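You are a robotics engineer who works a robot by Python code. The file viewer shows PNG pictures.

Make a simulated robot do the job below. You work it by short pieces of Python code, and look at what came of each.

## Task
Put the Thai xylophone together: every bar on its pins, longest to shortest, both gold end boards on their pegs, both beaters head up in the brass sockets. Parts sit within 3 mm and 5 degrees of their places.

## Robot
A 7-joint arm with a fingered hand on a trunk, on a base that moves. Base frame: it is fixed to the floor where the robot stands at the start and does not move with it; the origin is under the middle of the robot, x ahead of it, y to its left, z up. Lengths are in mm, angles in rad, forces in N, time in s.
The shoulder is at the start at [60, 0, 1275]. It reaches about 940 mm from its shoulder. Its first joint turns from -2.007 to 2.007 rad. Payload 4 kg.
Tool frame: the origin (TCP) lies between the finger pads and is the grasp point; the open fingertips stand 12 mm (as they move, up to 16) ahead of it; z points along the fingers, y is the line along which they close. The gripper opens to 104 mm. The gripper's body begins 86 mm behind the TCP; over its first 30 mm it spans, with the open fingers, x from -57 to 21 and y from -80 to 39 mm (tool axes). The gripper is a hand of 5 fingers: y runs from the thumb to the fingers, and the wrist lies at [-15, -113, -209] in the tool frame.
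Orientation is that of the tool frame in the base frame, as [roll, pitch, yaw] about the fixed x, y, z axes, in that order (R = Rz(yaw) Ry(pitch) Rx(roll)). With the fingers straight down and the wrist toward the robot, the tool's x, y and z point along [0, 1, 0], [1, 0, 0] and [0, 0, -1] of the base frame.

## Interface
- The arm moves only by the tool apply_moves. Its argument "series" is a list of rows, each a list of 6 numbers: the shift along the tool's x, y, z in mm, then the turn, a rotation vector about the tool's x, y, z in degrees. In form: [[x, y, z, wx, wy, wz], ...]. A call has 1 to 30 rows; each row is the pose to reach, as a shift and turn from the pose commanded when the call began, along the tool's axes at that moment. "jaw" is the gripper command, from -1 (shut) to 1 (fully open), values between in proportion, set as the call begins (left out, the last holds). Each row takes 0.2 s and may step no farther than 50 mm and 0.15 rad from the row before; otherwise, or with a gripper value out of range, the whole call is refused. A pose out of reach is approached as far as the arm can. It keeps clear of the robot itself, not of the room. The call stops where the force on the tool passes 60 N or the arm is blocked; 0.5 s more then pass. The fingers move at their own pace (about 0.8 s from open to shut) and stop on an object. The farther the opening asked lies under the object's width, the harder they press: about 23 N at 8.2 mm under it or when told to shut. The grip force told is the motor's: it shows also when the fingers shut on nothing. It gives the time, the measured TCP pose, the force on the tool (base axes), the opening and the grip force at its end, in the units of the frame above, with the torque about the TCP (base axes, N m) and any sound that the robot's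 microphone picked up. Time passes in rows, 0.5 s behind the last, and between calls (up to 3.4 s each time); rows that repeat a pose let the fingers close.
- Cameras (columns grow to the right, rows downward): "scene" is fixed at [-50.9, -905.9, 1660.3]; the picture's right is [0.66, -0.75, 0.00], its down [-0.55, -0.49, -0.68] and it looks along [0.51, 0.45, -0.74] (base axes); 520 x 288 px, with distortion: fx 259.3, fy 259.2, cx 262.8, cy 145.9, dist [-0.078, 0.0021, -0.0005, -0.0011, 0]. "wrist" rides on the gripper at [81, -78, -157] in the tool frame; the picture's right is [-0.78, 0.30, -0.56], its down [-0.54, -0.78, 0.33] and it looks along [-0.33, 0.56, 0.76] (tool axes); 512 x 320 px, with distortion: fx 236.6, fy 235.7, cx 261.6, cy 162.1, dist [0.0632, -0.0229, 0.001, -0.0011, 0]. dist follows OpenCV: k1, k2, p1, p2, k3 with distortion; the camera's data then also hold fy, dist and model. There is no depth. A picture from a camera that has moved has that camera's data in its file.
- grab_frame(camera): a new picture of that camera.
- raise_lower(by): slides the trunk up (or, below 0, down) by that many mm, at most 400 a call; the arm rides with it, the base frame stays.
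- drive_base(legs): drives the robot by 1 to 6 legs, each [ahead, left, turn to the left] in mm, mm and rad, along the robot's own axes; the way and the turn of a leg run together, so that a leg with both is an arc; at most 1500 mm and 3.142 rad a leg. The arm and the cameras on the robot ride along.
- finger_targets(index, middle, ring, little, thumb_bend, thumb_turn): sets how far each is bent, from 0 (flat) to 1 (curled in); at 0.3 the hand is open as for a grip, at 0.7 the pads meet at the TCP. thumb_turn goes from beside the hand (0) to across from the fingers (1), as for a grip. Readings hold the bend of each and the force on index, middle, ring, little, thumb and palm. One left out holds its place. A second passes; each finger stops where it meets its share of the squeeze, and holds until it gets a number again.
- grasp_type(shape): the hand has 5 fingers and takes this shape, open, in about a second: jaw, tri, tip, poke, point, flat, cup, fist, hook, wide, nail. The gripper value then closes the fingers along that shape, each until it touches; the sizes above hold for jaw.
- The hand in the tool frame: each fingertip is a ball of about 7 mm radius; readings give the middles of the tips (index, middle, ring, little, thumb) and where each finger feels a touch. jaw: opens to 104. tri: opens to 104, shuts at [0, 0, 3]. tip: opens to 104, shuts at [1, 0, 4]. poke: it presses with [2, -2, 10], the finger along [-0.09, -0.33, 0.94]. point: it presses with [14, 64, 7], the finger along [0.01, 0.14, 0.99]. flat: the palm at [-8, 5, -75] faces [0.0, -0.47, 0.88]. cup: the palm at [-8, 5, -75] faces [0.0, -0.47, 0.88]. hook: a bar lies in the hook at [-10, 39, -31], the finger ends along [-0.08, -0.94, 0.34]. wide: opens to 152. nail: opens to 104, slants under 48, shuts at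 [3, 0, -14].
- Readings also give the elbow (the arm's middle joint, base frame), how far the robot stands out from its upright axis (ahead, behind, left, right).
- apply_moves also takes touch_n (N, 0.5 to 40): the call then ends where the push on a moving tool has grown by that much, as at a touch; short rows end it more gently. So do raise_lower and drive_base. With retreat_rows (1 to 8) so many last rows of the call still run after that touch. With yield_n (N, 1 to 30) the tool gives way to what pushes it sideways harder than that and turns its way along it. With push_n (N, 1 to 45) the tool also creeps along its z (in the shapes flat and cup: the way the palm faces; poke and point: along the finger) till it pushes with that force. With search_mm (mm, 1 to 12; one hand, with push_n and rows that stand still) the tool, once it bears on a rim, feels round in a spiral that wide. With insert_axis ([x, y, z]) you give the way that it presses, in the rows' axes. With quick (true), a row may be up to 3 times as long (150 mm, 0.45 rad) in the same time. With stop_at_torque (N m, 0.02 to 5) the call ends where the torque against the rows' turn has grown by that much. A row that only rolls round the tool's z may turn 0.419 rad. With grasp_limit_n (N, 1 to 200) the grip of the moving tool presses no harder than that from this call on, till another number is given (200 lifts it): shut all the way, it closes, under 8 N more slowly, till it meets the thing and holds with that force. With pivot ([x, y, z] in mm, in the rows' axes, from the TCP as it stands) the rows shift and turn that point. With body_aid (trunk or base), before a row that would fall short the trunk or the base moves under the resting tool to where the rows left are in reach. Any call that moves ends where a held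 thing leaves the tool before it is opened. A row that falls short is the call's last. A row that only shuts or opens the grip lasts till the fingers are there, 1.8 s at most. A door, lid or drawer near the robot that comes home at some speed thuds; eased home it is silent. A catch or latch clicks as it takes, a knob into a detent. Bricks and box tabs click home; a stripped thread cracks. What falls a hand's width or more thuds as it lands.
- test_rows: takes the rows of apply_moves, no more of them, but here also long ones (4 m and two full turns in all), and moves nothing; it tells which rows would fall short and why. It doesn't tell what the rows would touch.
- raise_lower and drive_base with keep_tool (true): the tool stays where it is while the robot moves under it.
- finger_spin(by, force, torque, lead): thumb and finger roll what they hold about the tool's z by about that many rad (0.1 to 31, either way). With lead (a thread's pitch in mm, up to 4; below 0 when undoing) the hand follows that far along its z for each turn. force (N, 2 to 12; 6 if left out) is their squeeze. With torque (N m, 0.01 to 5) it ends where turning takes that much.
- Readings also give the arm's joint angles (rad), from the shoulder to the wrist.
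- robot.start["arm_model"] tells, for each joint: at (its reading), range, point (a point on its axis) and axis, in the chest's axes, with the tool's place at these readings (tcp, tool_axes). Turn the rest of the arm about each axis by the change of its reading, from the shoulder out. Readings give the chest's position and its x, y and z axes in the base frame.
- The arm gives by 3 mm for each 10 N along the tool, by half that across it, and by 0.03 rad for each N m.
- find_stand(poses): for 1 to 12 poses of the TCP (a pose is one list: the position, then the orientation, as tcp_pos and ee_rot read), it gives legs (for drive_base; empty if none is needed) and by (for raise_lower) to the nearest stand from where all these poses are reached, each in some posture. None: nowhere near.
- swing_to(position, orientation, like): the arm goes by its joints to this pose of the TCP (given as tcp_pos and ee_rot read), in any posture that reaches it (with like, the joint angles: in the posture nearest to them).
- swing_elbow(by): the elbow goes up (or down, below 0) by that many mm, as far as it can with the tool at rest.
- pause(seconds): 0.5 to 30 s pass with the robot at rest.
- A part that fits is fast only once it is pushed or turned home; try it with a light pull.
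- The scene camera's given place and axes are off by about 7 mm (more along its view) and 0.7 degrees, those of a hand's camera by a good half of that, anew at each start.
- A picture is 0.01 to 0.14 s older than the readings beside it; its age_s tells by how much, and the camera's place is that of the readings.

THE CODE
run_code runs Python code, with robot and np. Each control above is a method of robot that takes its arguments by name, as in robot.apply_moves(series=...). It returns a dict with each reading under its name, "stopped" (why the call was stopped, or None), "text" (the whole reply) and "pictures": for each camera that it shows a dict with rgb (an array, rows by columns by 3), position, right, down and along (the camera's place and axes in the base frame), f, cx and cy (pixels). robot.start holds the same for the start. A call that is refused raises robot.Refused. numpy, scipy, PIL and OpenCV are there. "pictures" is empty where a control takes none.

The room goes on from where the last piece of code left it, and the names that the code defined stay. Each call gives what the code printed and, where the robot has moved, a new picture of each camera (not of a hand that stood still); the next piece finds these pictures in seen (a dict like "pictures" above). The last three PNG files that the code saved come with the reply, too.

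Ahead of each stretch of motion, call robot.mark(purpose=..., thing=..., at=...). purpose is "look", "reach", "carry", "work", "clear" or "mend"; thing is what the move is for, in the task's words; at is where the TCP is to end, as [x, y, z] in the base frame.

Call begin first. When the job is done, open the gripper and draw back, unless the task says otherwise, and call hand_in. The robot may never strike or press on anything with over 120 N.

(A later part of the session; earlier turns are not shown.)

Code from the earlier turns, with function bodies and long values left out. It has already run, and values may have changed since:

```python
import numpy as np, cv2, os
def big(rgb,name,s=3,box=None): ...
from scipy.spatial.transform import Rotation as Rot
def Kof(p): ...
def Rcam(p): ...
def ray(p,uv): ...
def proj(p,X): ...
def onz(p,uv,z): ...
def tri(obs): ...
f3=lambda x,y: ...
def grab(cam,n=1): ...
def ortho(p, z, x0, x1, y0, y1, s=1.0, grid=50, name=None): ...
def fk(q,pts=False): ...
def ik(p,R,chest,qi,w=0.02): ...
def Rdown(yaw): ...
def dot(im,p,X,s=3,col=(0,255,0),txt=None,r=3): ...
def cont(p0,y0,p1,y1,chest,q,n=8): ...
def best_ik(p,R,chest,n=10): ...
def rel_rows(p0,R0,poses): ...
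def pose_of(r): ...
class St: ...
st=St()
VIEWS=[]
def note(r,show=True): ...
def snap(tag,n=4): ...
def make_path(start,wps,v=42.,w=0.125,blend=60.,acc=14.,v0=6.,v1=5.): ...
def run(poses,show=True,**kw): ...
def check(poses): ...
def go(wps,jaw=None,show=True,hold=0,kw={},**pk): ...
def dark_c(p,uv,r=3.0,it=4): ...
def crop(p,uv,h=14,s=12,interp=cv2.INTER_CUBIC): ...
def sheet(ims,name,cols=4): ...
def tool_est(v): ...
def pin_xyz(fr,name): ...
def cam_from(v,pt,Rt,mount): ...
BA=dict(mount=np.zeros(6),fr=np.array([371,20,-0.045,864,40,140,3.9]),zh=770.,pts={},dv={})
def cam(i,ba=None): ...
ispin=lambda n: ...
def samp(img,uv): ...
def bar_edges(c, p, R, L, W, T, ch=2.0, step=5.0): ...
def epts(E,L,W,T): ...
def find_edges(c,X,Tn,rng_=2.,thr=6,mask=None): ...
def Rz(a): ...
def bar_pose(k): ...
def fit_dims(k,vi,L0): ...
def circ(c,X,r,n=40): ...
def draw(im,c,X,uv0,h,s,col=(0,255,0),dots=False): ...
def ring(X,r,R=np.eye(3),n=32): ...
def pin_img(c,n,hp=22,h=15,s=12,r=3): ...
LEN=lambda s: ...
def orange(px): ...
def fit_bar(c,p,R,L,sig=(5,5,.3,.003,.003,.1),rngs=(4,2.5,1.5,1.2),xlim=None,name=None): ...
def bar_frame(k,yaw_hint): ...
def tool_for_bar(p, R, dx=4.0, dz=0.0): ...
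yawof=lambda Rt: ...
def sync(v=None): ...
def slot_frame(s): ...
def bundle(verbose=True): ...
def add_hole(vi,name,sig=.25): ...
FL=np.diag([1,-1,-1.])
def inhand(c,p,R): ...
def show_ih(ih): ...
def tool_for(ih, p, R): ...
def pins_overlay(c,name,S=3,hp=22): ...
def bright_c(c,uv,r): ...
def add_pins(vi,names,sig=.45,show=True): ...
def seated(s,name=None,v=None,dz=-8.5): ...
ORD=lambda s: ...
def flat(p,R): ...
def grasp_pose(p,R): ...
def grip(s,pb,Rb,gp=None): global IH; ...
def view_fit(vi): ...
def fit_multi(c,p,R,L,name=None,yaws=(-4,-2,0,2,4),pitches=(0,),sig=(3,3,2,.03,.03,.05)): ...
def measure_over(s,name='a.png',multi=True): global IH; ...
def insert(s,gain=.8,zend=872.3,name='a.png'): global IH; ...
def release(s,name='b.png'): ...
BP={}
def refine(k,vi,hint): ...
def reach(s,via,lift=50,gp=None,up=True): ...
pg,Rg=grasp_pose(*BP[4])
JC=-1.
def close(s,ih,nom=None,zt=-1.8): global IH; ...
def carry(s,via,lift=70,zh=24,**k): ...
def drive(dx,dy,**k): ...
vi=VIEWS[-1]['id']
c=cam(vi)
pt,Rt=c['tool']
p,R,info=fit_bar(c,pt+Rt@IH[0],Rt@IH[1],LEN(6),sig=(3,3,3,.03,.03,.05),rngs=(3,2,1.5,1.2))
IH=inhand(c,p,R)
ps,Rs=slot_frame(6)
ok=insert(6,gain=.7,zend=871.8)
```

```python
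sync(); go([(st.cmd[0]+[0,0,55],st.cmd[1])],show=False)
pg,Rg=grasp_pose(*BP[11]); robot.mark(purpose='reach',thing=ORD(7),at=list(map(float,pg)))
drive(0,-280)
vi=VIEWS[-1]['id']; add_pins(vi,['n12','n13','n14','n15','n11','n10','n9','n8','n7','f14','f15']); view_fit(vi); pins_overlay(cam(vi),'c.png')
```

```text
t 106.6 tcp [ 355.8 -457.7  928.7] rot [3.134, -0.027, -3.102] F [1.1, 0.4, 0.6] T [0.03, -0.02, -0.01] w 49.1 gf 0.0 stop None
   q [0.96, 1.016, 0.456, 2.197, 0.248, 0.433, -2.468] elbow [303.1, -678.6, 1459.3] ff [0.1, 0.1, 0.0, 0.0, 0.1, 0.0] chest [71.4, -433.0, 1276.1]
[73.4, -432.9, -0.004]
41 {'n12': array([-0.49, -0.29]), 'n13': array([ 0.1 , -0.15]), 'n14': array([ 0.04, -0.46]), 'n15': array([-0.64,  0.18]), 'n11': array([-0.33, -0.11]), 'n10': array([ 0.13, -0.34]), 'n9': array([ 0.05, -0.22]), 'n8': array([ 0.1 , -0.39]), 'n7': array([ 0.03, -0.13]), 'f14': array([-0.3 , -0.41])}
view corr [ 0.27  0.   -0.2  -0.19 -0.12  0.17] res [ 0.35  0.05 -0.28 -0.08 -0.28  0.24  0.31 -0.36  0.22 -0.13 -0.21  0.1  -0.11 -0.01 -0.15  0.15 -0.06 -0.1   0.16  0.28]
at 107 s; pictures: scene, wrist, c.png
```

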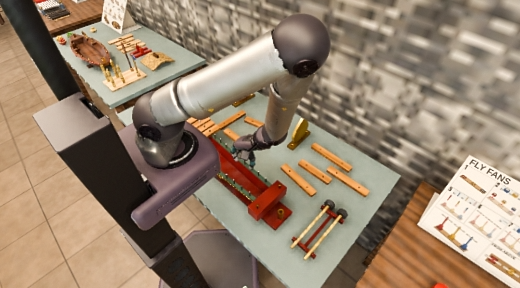

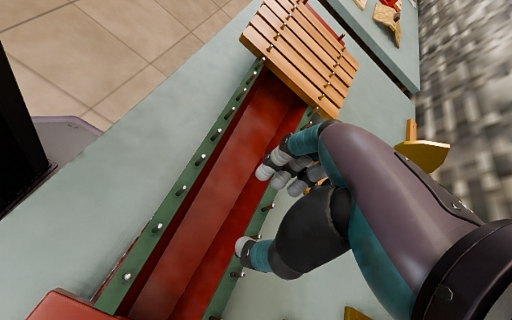

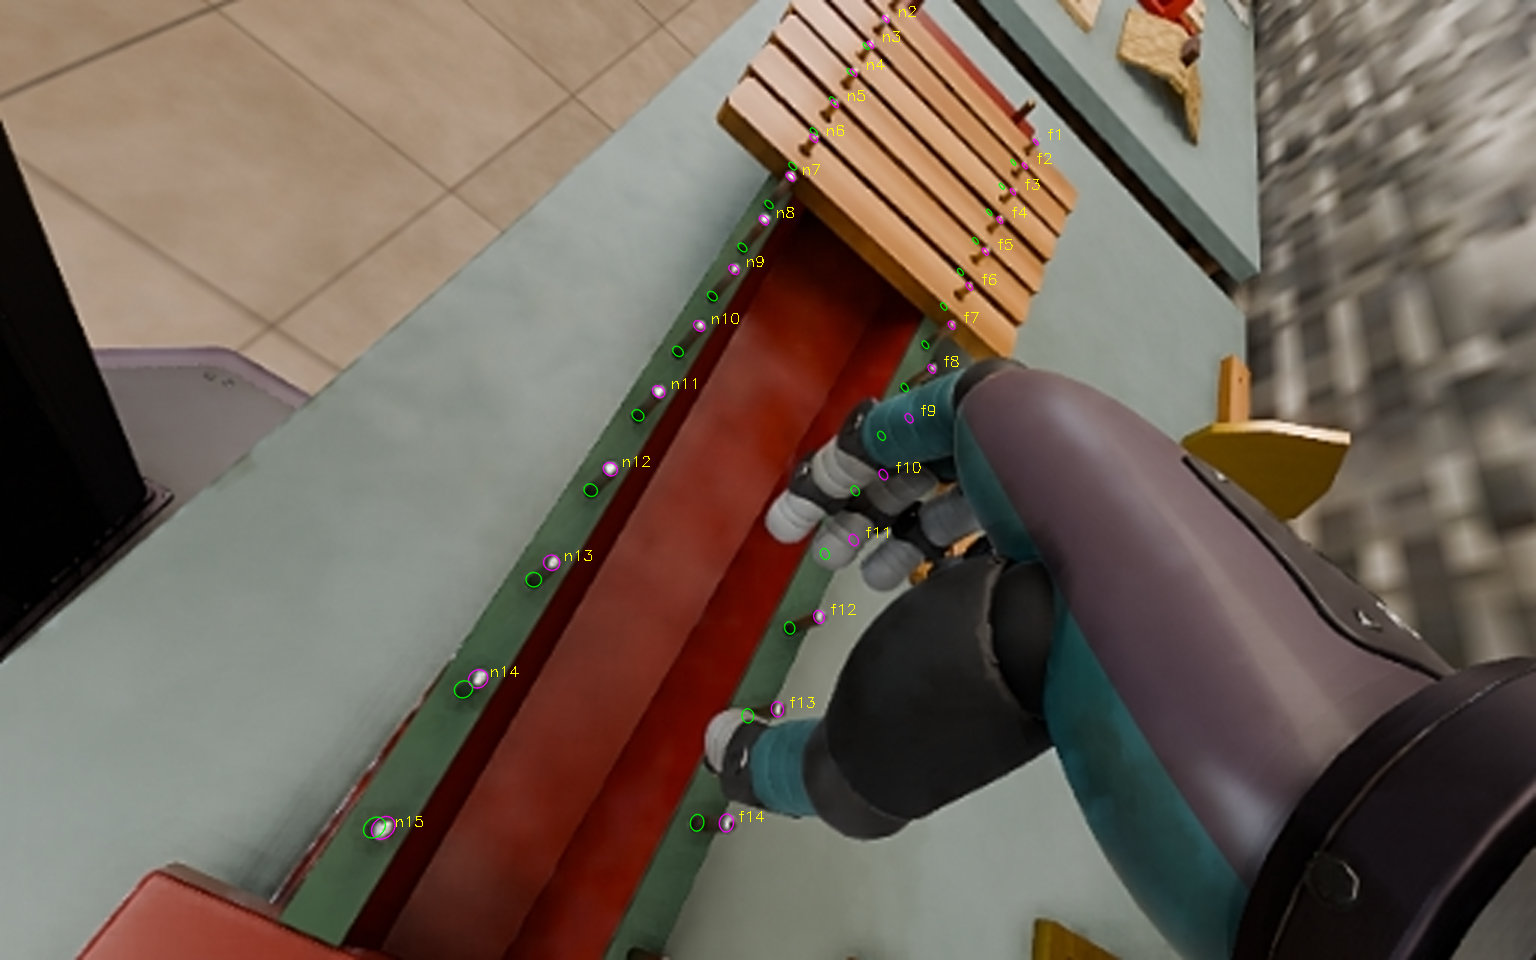

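```python
add_pins(vi,['f12','f13','f8'],show=False); bundle()
IH0=(np.array([-3.6,-.3,-2.3]),Rot.from_rotvec(np.radians([0,0,3.5])).as_matrix()@FL)
sync()
ih,info=reach(7,[([560,-610,915],Rdown(25),90)],up=False)
assert info['inl']>.8*info['n'] and abs(ih[0][1])<4 and abs(ih[0][2])<3.5
g=close(7,ih)
assert g[0][2]<-.8
carry(7,[([560,-590,910],Rdown(20),90),([420,-380,920],Rdown(72),80)],lift=90)
info=measure_over(7,'c.png')
```

```text
mount [ 1.31 -0.8  -3.05  0.89  3.77 -0.16] sd [0.31 0.34 0.5  0.97 0.84 0.78]
frame [367.85  23.78  -2.36 868.55  40.   139.87   3.93] sd [0.32 0.27 0.04 0.44 0.02 0.1  0.01] zh 773.52 0.31
 view 24 over4 n 4 rms 0.44 worst n3 0.77 [ 0.59  0.21 -0.35 -0.1  -0.17 -0.1 ]
 view 29 over5 n 4 rms 0.25 worst n4 0.4 [-0.01  0.37 -0.24 -0.03 -0.08  0.24]
 view 37 over6 n 4 rms 0.36 worst n5 0.73 [ 0.37  0.28 -0.35 -0.09 -0.11  0.32]
 view 38 in6 n 5 rms 0.2 worst f7 0.47 [-0.46  0.18  0.16 -0.07 -0.11  0.19]
 view 41 drive n 13 rms 0.24 worst n14 0.45 [ 0.08 -0.39 -0.02 -0.07  0.01 -0.04]
down [728.2, -633.2, 771.6] aim [ 727.63 -631.1   771.7 ] [0.9, 1.2, 3.8] [3.4, 0.2, 0.0, 0.1, 0.1, 0.0] [0.691, 1.618, 0.485, 1.061, 0.845, -0.035, -1.681] [399.2, -653.9, 1263.7]
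bar in tool [-2.63 -0.31 -1.05  0.17  0.    3.57] 149 151 10
grip 27.0 23.1 [10.3, 3.4, 2.1, 0.1, 14.8, 0.0] [-1.1, 1.3, 3.7] [0.61, 0.62, 0.63, 0.65, 0.58, 1.0] ['touch: [[6.6, 16.1, 6.0], [-10.7, 12.7, 3.9], [-26.8, 11.8, -0.3], -, [0.2, -19.4, 4.0]]']
gripped [-2.51 -2.08 -1.45  0.34 -0.    5.1 ] 142 147
t 117.9 tcp [ 355.3 -212.9  891. ] rot [3.127, -0.017, -3.109] F [0.3, 0.9, -0.7] T [-0.03, 0.03, -0.01] w 21.4 gf 22.7 stop None
   q [0.394, 1.367, 0.728, 2.189, 0.346, -0.195, -2.084] elbow [445.7, -564.7, 1350.0] ff [11.6, 5.8, 4.0, 0.1, 22.1, 0.0] chest [70.6, -432.4, 1277.9]
    ['touch: [[4.9, 14.3, 4.8], [-8.7, 14.4, 4.1], [-26.4, 12.4, -0.2], -, [-1.3, -18.3, 2.7]]', "joints allow a turn about the tool's z of: [0.873, -3.491]"]
view corr [-0.29 -0.6  -0.95 -0.11 -0.15  0.31] res [-0.3   0.43 -0.18  0.12  0.04 -0.07  0.16 -0.2 ]
in hand [-2.65 -1.15 -0.65  1.   -1.64  4.87] 124 132 10 0.54
bar off [-0.81  1.55 22.41 -0.24 -0.6  -0.62]
at 118 s; pictures: scene, wrist, a.png, c.png
```

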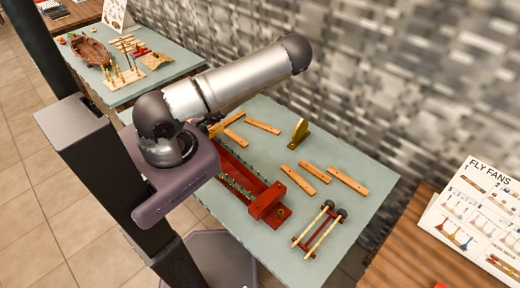

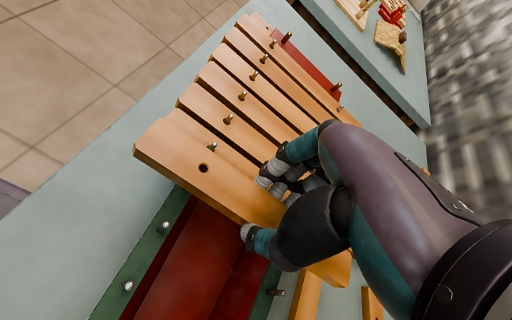

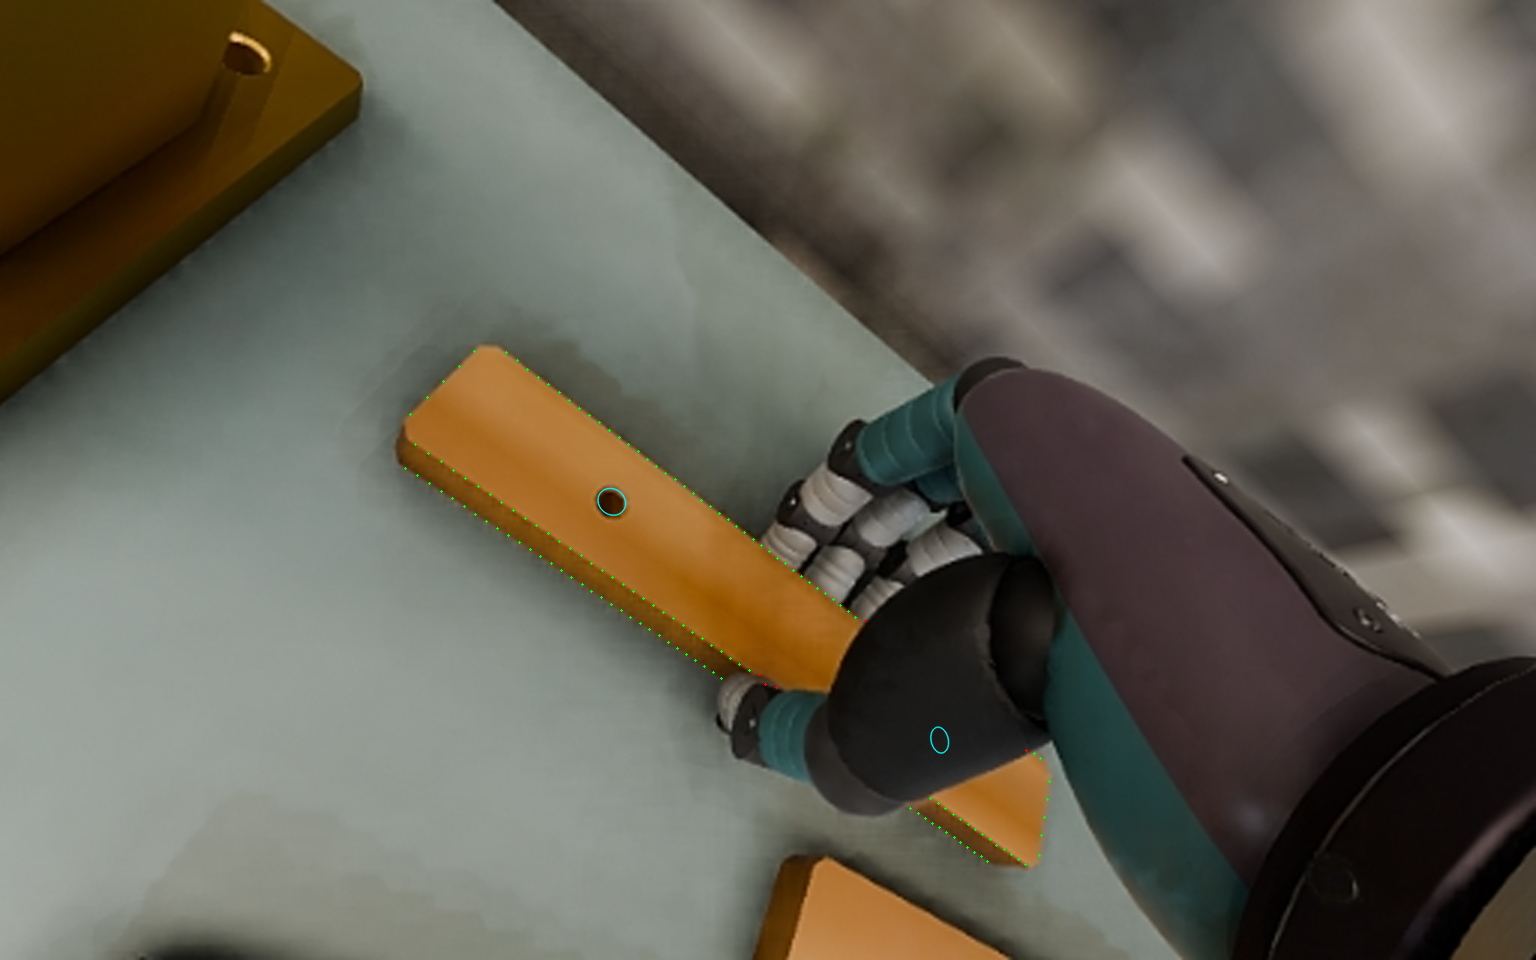

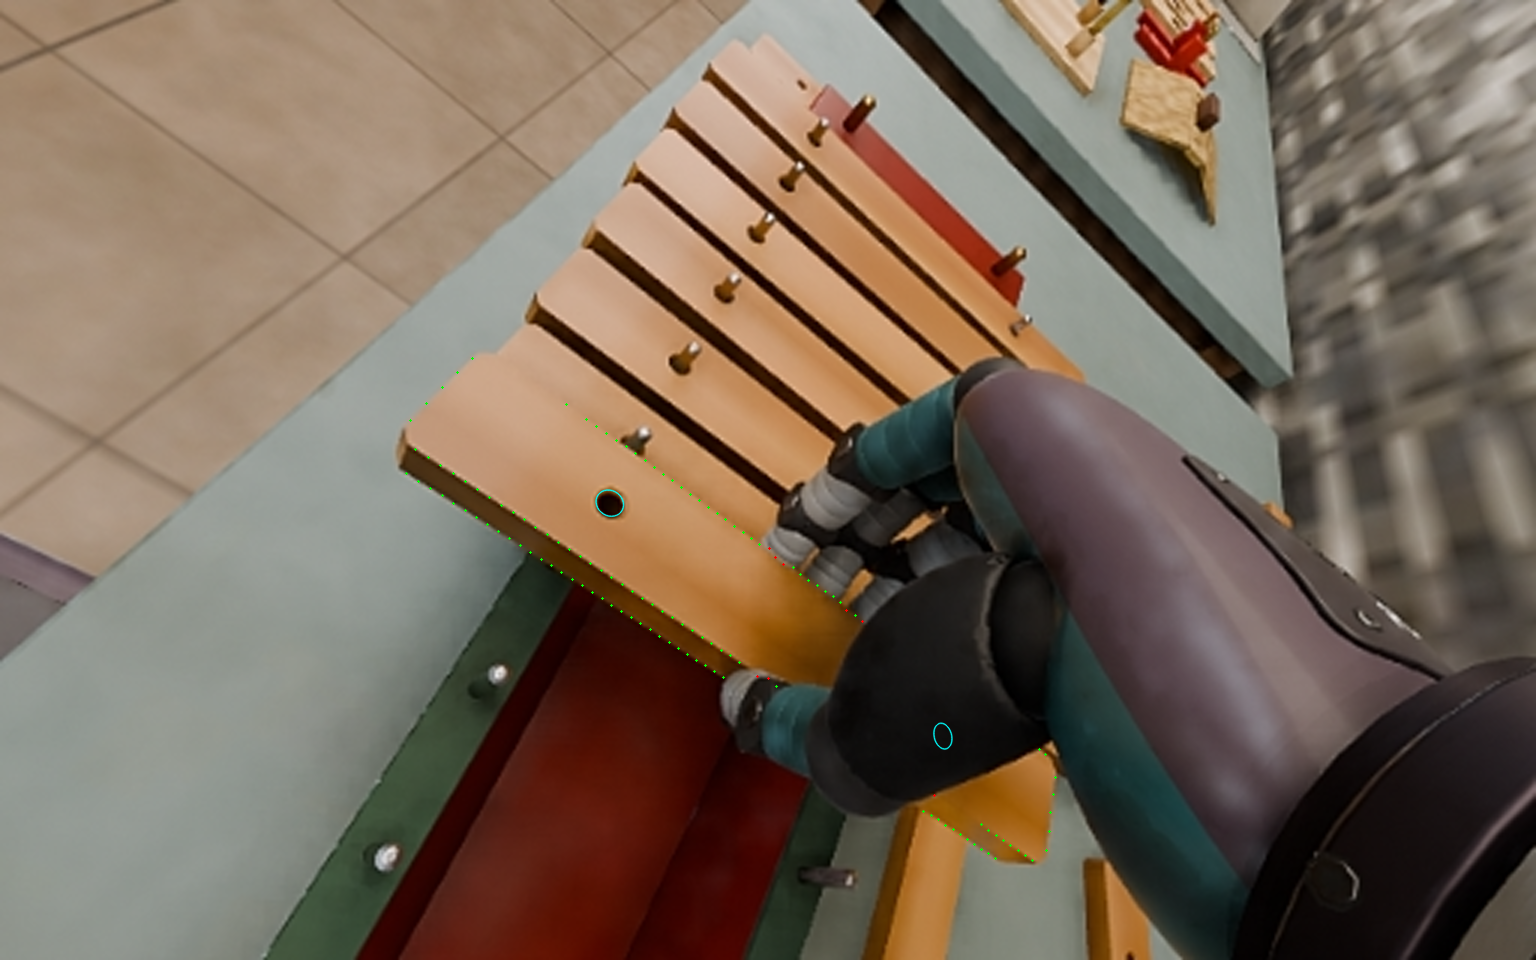

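```python
def insert(s,gain=.9,zend=871.8,name='a.png'):
    global IH
    sync(); ps,Rs=slot_frame(s); p0,R0=st.cmd
    pa,Ra=tool_for(IH,ps+[0,0,19.5],Rs)
    pa[:2]=p0[:2]+gain*(pa[:2]-p0[:2]); Ra=Rot.from_rotvec(gain*Rot.from_matrix(Ra@R0.T).as_rotvec()).as_matrix()@R0
    z0=min(pa[2],p0[2]-1); n=int(np.ceil((z0-zend)/4.5))
    r=run([(np.r_[pa[:2],z],Ra) for z in np.linspace(z0,zend,n+1)],show=False,touch_n=4.5)
    print('insert',r['tcp_pos'],'F',r['wrist_force'],'T',r['torque'],r['finger forces'],r['stopped'])
    v=snap(f'in{s}'); vi=v['id']
    add_pins(vi,[f'n{k}' for k in(s-2,s-1,s+1,s+2) if 0<k<16]+([f'f{s+1}'] if s<15 else []),show=False); view_fit(vi)
    c=cam(vi); pt,Rt=c['tool']
    p,R,info=fit_bar(c,pt+Rt@IH[0],Rt@IH[1],LEN(s),sig=(3,3,3,.03,.03,.05),rngs=(3,2,1.5,1.2),name=name); print('in hand',show_ih(inhand(c,p,R)),info['inl'],info['n'])
    off=np.r_[p-ps,np.degrees(Rot.from_matrix(R@Rs.T).as_rotvec())]; print('bar off',off)
    if info['inl']>.75*info['n']: IH=inhand(c,p,R)
    return info['inl']>.75*info['n'] and np.abs(off[:2]).max()<2.3 and off[2]+abs(np.radians(off[4]))*.28*LEN(s)<8.8 and abs(off[5])<1.8
IHN=(np.array([-3.6,-.7,-1.2]),Rot.from_rotvec(np.radians([0.6,-1.3,4.6])).as_matrix()@FL)
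def close(s,ih,nom=None,zt=-1.6):
    global IH
    dz=float(np.clip(ih[0][2]-zt,0,2.0)) if (nom is None and max(st.r['finger forces'])<.8) else 0.
    r=run([(st.cmd[0]-[0,0,dz],st.cmd[1])]*2,show=False,jaw=JC); print('grip',r['grip_width'],r['gripper_force'],r['finger forces'],r['wrist_force'],[x for x in r['text'].split('\n') if x.startswith('touch')])
    v=snap(f'grip{s}'); assert 18<r['grip_width']<34
    nom=nom or IHN
    IH=(np.array([ih[0][0],nom[0][1],ih[0][2]-dz]),nom[1])
    c=cam(v['id']); pt,Rt=c['tool']
    p,R,info=fit_multi(c,pt+Rt@IH[0],Rt@IH[1],LEN(s),'a.png',yaws=(-6,-4,-2,0,2,4)); g=inhand(c,p,R); print('gripped',show_ih(g),info['inl'],info['n'])
    if info['inl']>.85*info['n']: IH=(g[0]+[-.4,.7,.5],nom[1])
    return g
assert insert(7)
assert release(7)
ih,info=reach(8,[])
assert info['inl']>.8*info['n'] and abs(ih[0][1])<4 and abs(ih[0][2])<3.5
g=close(8,ih); assert g[0][2]<-.8
carry(8,[],lift=125)
info=measure_over(8,'c.png')
```

```text
insert [355.4, -214.5, 877.0] F [2.1, 0.2, 0.5] T [0.05, 0.06, -0.08] [13.8, 5.7, 3.4, 0.1, 21.4, 0.1] stopped in row 5: the force on the tool changed by as much as was asked; the commanded pose now lies on the row's line, as far along as the tool got
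view corr [-0.48  0.54 -1.34 -0.21 -0.16  0.15] res [-0.29  0.3  -0.09  0.19  0.15 -0.1  -0.13 -0.06  0.13 -0.32]
in hand [-3.65 -1.18 -0.72  1.39  3.61  4.01] 130 134
bar off [ 1.21  0.22  7.18 -0.9   5.11  0.68]
Traceback (most recent call last):
  File "code40", line 29, in <module>
    assert insert(7)
           ~~~~~~^^^
AssertionError
at 120 s; pictures: scene, wrist, a.png
```

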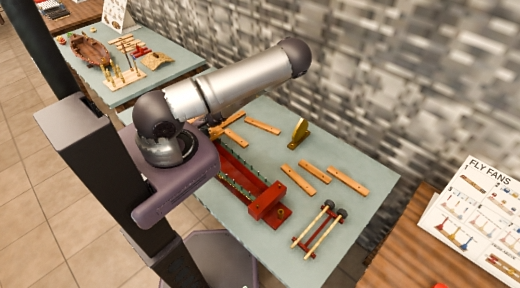

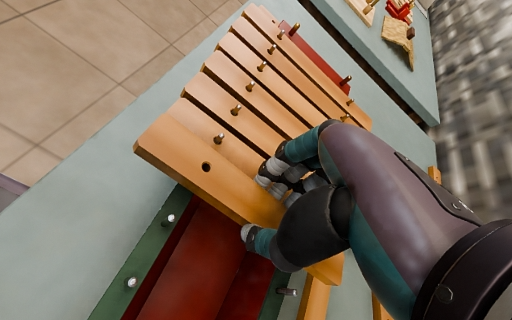

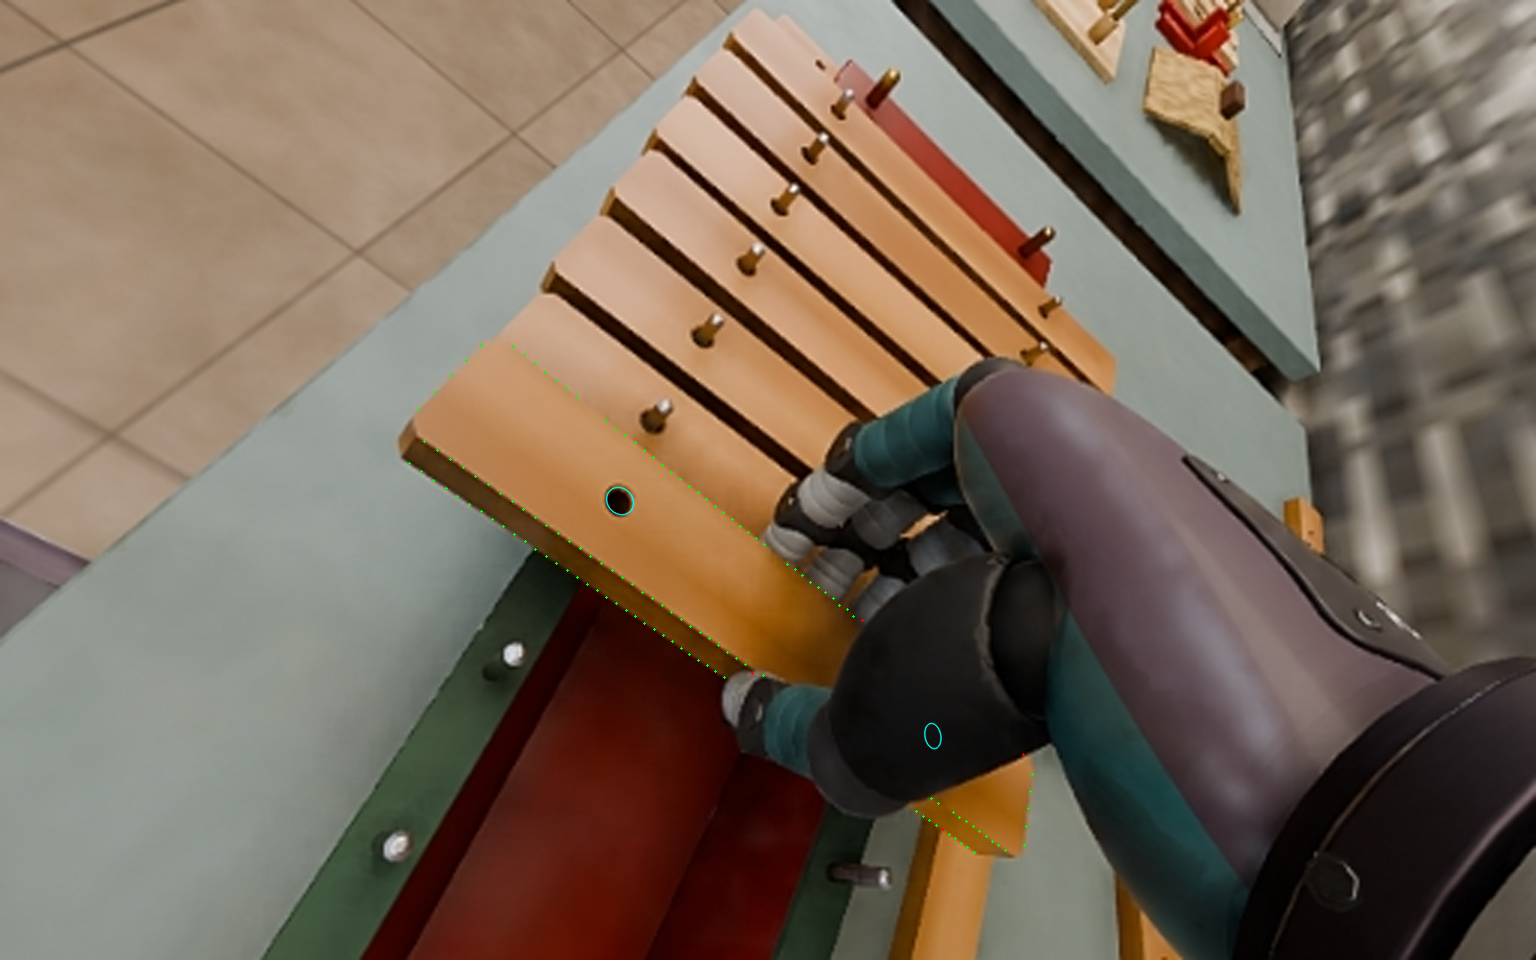

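```python
sync(); ps,Rs=slot_frame(7); pa,Ra=tool_for(IH,ps+[0,0,13.3],Rs)
robot.mark(purpose='mend',thing=ORD(7),at=list(map(float,pa)))
r=run(make_path(st.cmd,[(pa,Ra)],v=12,w=.04,v0=5,v1=5))
info=measure_over(7,'c.png')
```

```text
t 121.1 tcp [ 353.4 -215.1  880.6] rot [3.115, 0.061, -3.115] F [0.5, 0.3, -1.0] T [0.04, 0.03, -0.02] w 20.9 gf 24.1 stop None
   q [0.447, 1.45, 0.737, 2.217, 0.243, -0.316, -2.114] elbow [446.3, -580.8, 1319.0] ff [13.1, 5.6, 3.6, 0.0, 22.1, 0.0] chest [70.6, -432.3, 1277.9]
    ['touch: [[7.8, 15.1, 3.8], [-10.9, 14.0, 5.0], [-26.9, 12.6, 0.5], -, [-1.0, -18.3, 2.7]]', "joints allow a turn about the tool's z of: [0.698, -4.363]"]
view corr [ 0.63  0.55  0.21 -0.09 -0.17  0.52] res [-0.07  0.15 -0.14  0.05  0.09  0.09  0.43 -0.58]
in hand [-3.38 -1.26 -0.58  1.54  2.52  4.09] 133 137 10 0.6
bar off [-0.54 -0.08 12.92  0.05 -0.93 -0.09]
at 121 s; pictures: scene, wrist, c.png
```

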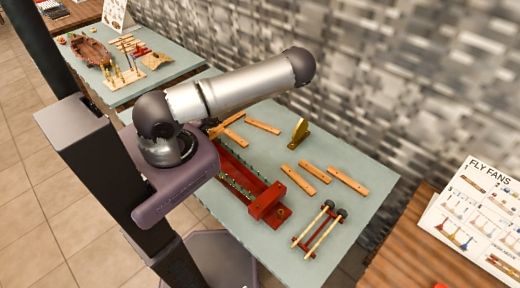

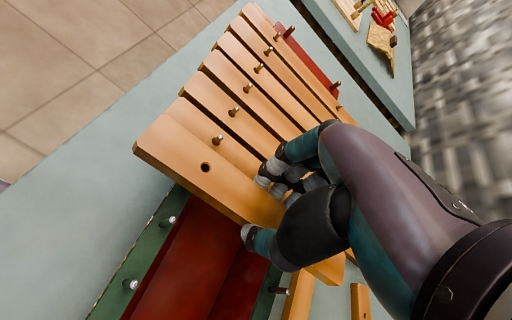

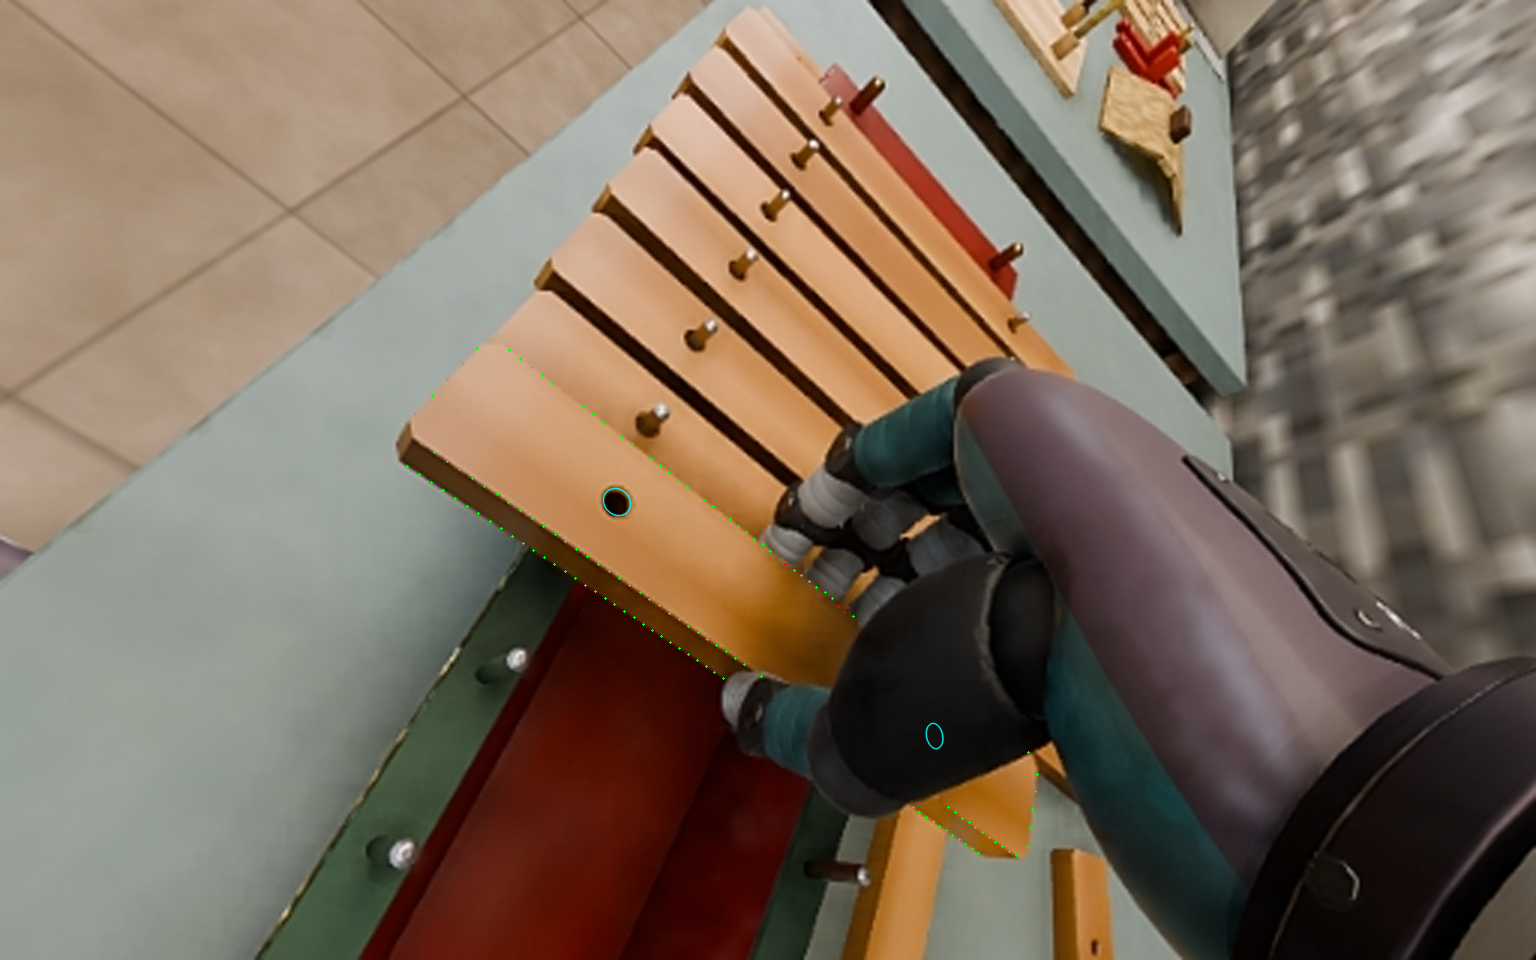

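```python
robot.mark(purpose='carry',thing=ORD(7),at=[float(st.cmd[0][0]),float(st.cmd[0][1]),872.])
assert insert(7,gain=.7,zend=872.3)
assert release(7)
```

```text
insert [354.2, -214.5, 874.0] F [3.0, 1.4, 0.2] T [0.02, -0.06, -0.04] [13.1, 6.2, 3.7, 0.1, 21.1, 0.0] None
view corr [ 0.33  0.12 -0.38  0.08  0.07 -0.56] res [ 0.28  0.29  0.19  0.24  0.21 -0.15 -0.35 -0.02 -0.18 -0.14]
in hand [-3.48 -1.21 -0.5   1.42  4.4   4.58] 129 137
bar off [ 0.18  0.    5.46  0.31  1.55 -0.02]
release [-0.9, 0.4, -0.7] [0.0, 0.1, 0.0, 0.0, 0.0, 0.0] []
slot 7 off [ 0.7   0.34 -9.46] [ 0.03 -0.05 -0.08] 144 146
at 124 s; pictures: scene, wrist, a.png, b.png
```

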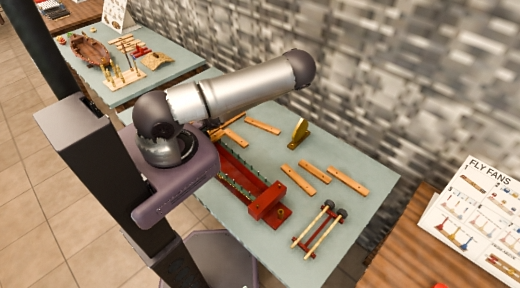

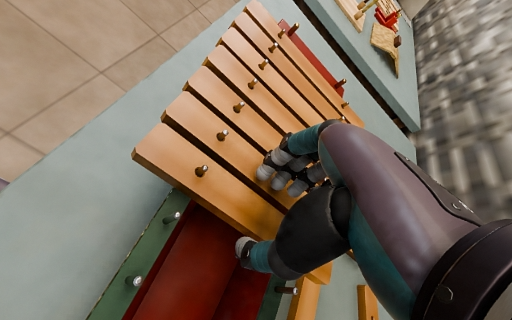

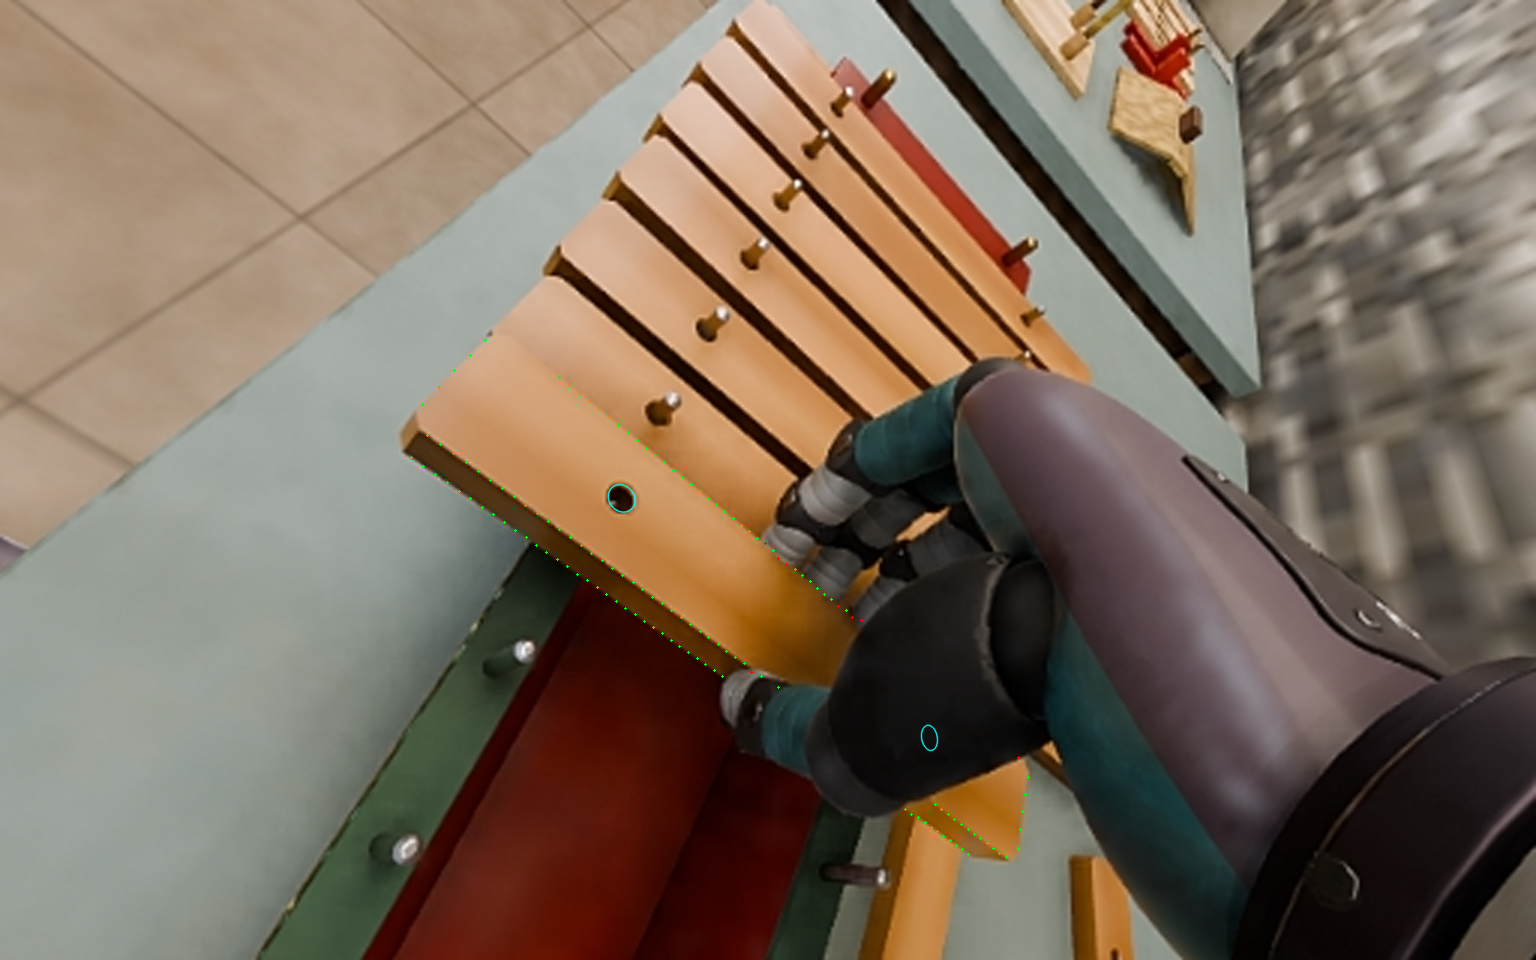

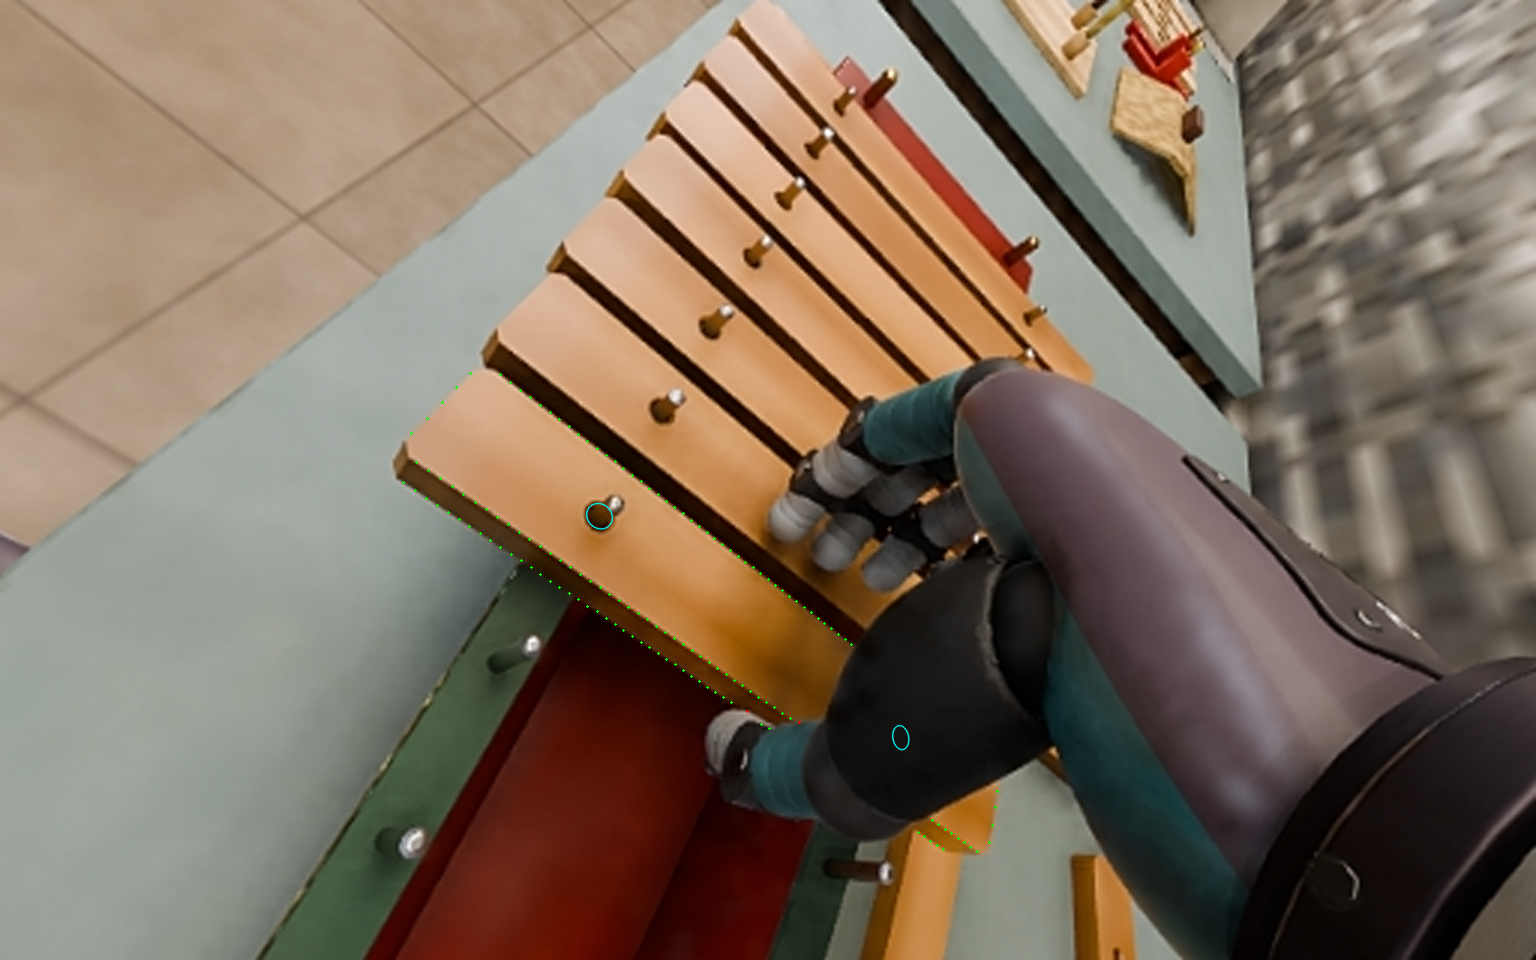

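```python
AIM=np.array([.4,.1,0])
def slot_frame(s):
    a,b=pin_xyz(BA['fr'],f'n{s}'),pin_xyz(BA['fr'],f'f{s}'); return (a+b)/2+AIM,Rz(BA['fr'][2]+np.pi)
ih,info=reach(8,[])
assert info['inl']>.8*info['n'] and abs(ih[0][1])<4 and abs(ih[0][2])<3.5
g=close(8,ih); assert g[0][2]<-.8
carry(8,[],lift=128,zh=23)
info=measure_over(8,'c.png')
```

```text
down [673.4, -260.8, 771.9] aim [ 673.97 -260.32  771.7 ] [-0.5, 0.3, 3.7] [3.2, 0.6, 0.0, 0.0, 0.1, 0.1] [0.353, 1.796, 0.915, 1.363, 0.555, -0.651, -1.587] [451.5, -548.0, 1202.1]
bar in tool [-3.01  0.1  -1.7   0.14 -0.21  3.66] 142 143 10
grip 30.7 0.0 [4.7, 1.1, 0.0, 0.0, 0.9, 0.0] [2.7, 0.5, 5.3] ['touch: [[9.2, 26.1, 12.4], [-10.4, 14.0, 3.8], -, -, [-1.1, -17.9, 2.7]]']
gripped [-2.61 -1.45 -1.09  0.27 -0.26  3.8 ] 135 135
t 133.8 tcp [ 352.8 -254.4  891.1] rot [3.131, -0.026, -3.103] F [0.2, -0.3, -0.8] T [0.02, 0.01, -0.01] w 21.9 gf 23.2 stop None
   q [0.513, 1.34, 0.684, 2.225, 0.333, -0.131, -2.171] elbow [426.6, -599.4, 1356.4] ff [11.2, 7.3, 4.1, 0.0, 22.8, 0.0] chest [71.3, -432.3, 1278.7]
    ['touch: [[6.3, 15.2, 3.6], [-10.5, 14.1, 4.5], [-26.8, 13.2, 0.7], -, [-1.2, -15.9, 3.8]]', "joints allow a turn about the tool's z of: [0.873, -4.189]"]
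view corr [-0.63  0.74 -0.01 -0.02 -0.05  0.1 ] res [-0.18  0.06 -0.1  -0.1   0.03 -0.03  0.16 -0.12]
in hand [-3.   -0.98 -0.67  0.6   1.65  4.8 ] 119 126 10 0.39
bar off [-1.74  0.79 23.77 -0.06  3.1  -0.24]
at 134 s; pictures: scene, wrist, a.png, c.png
```

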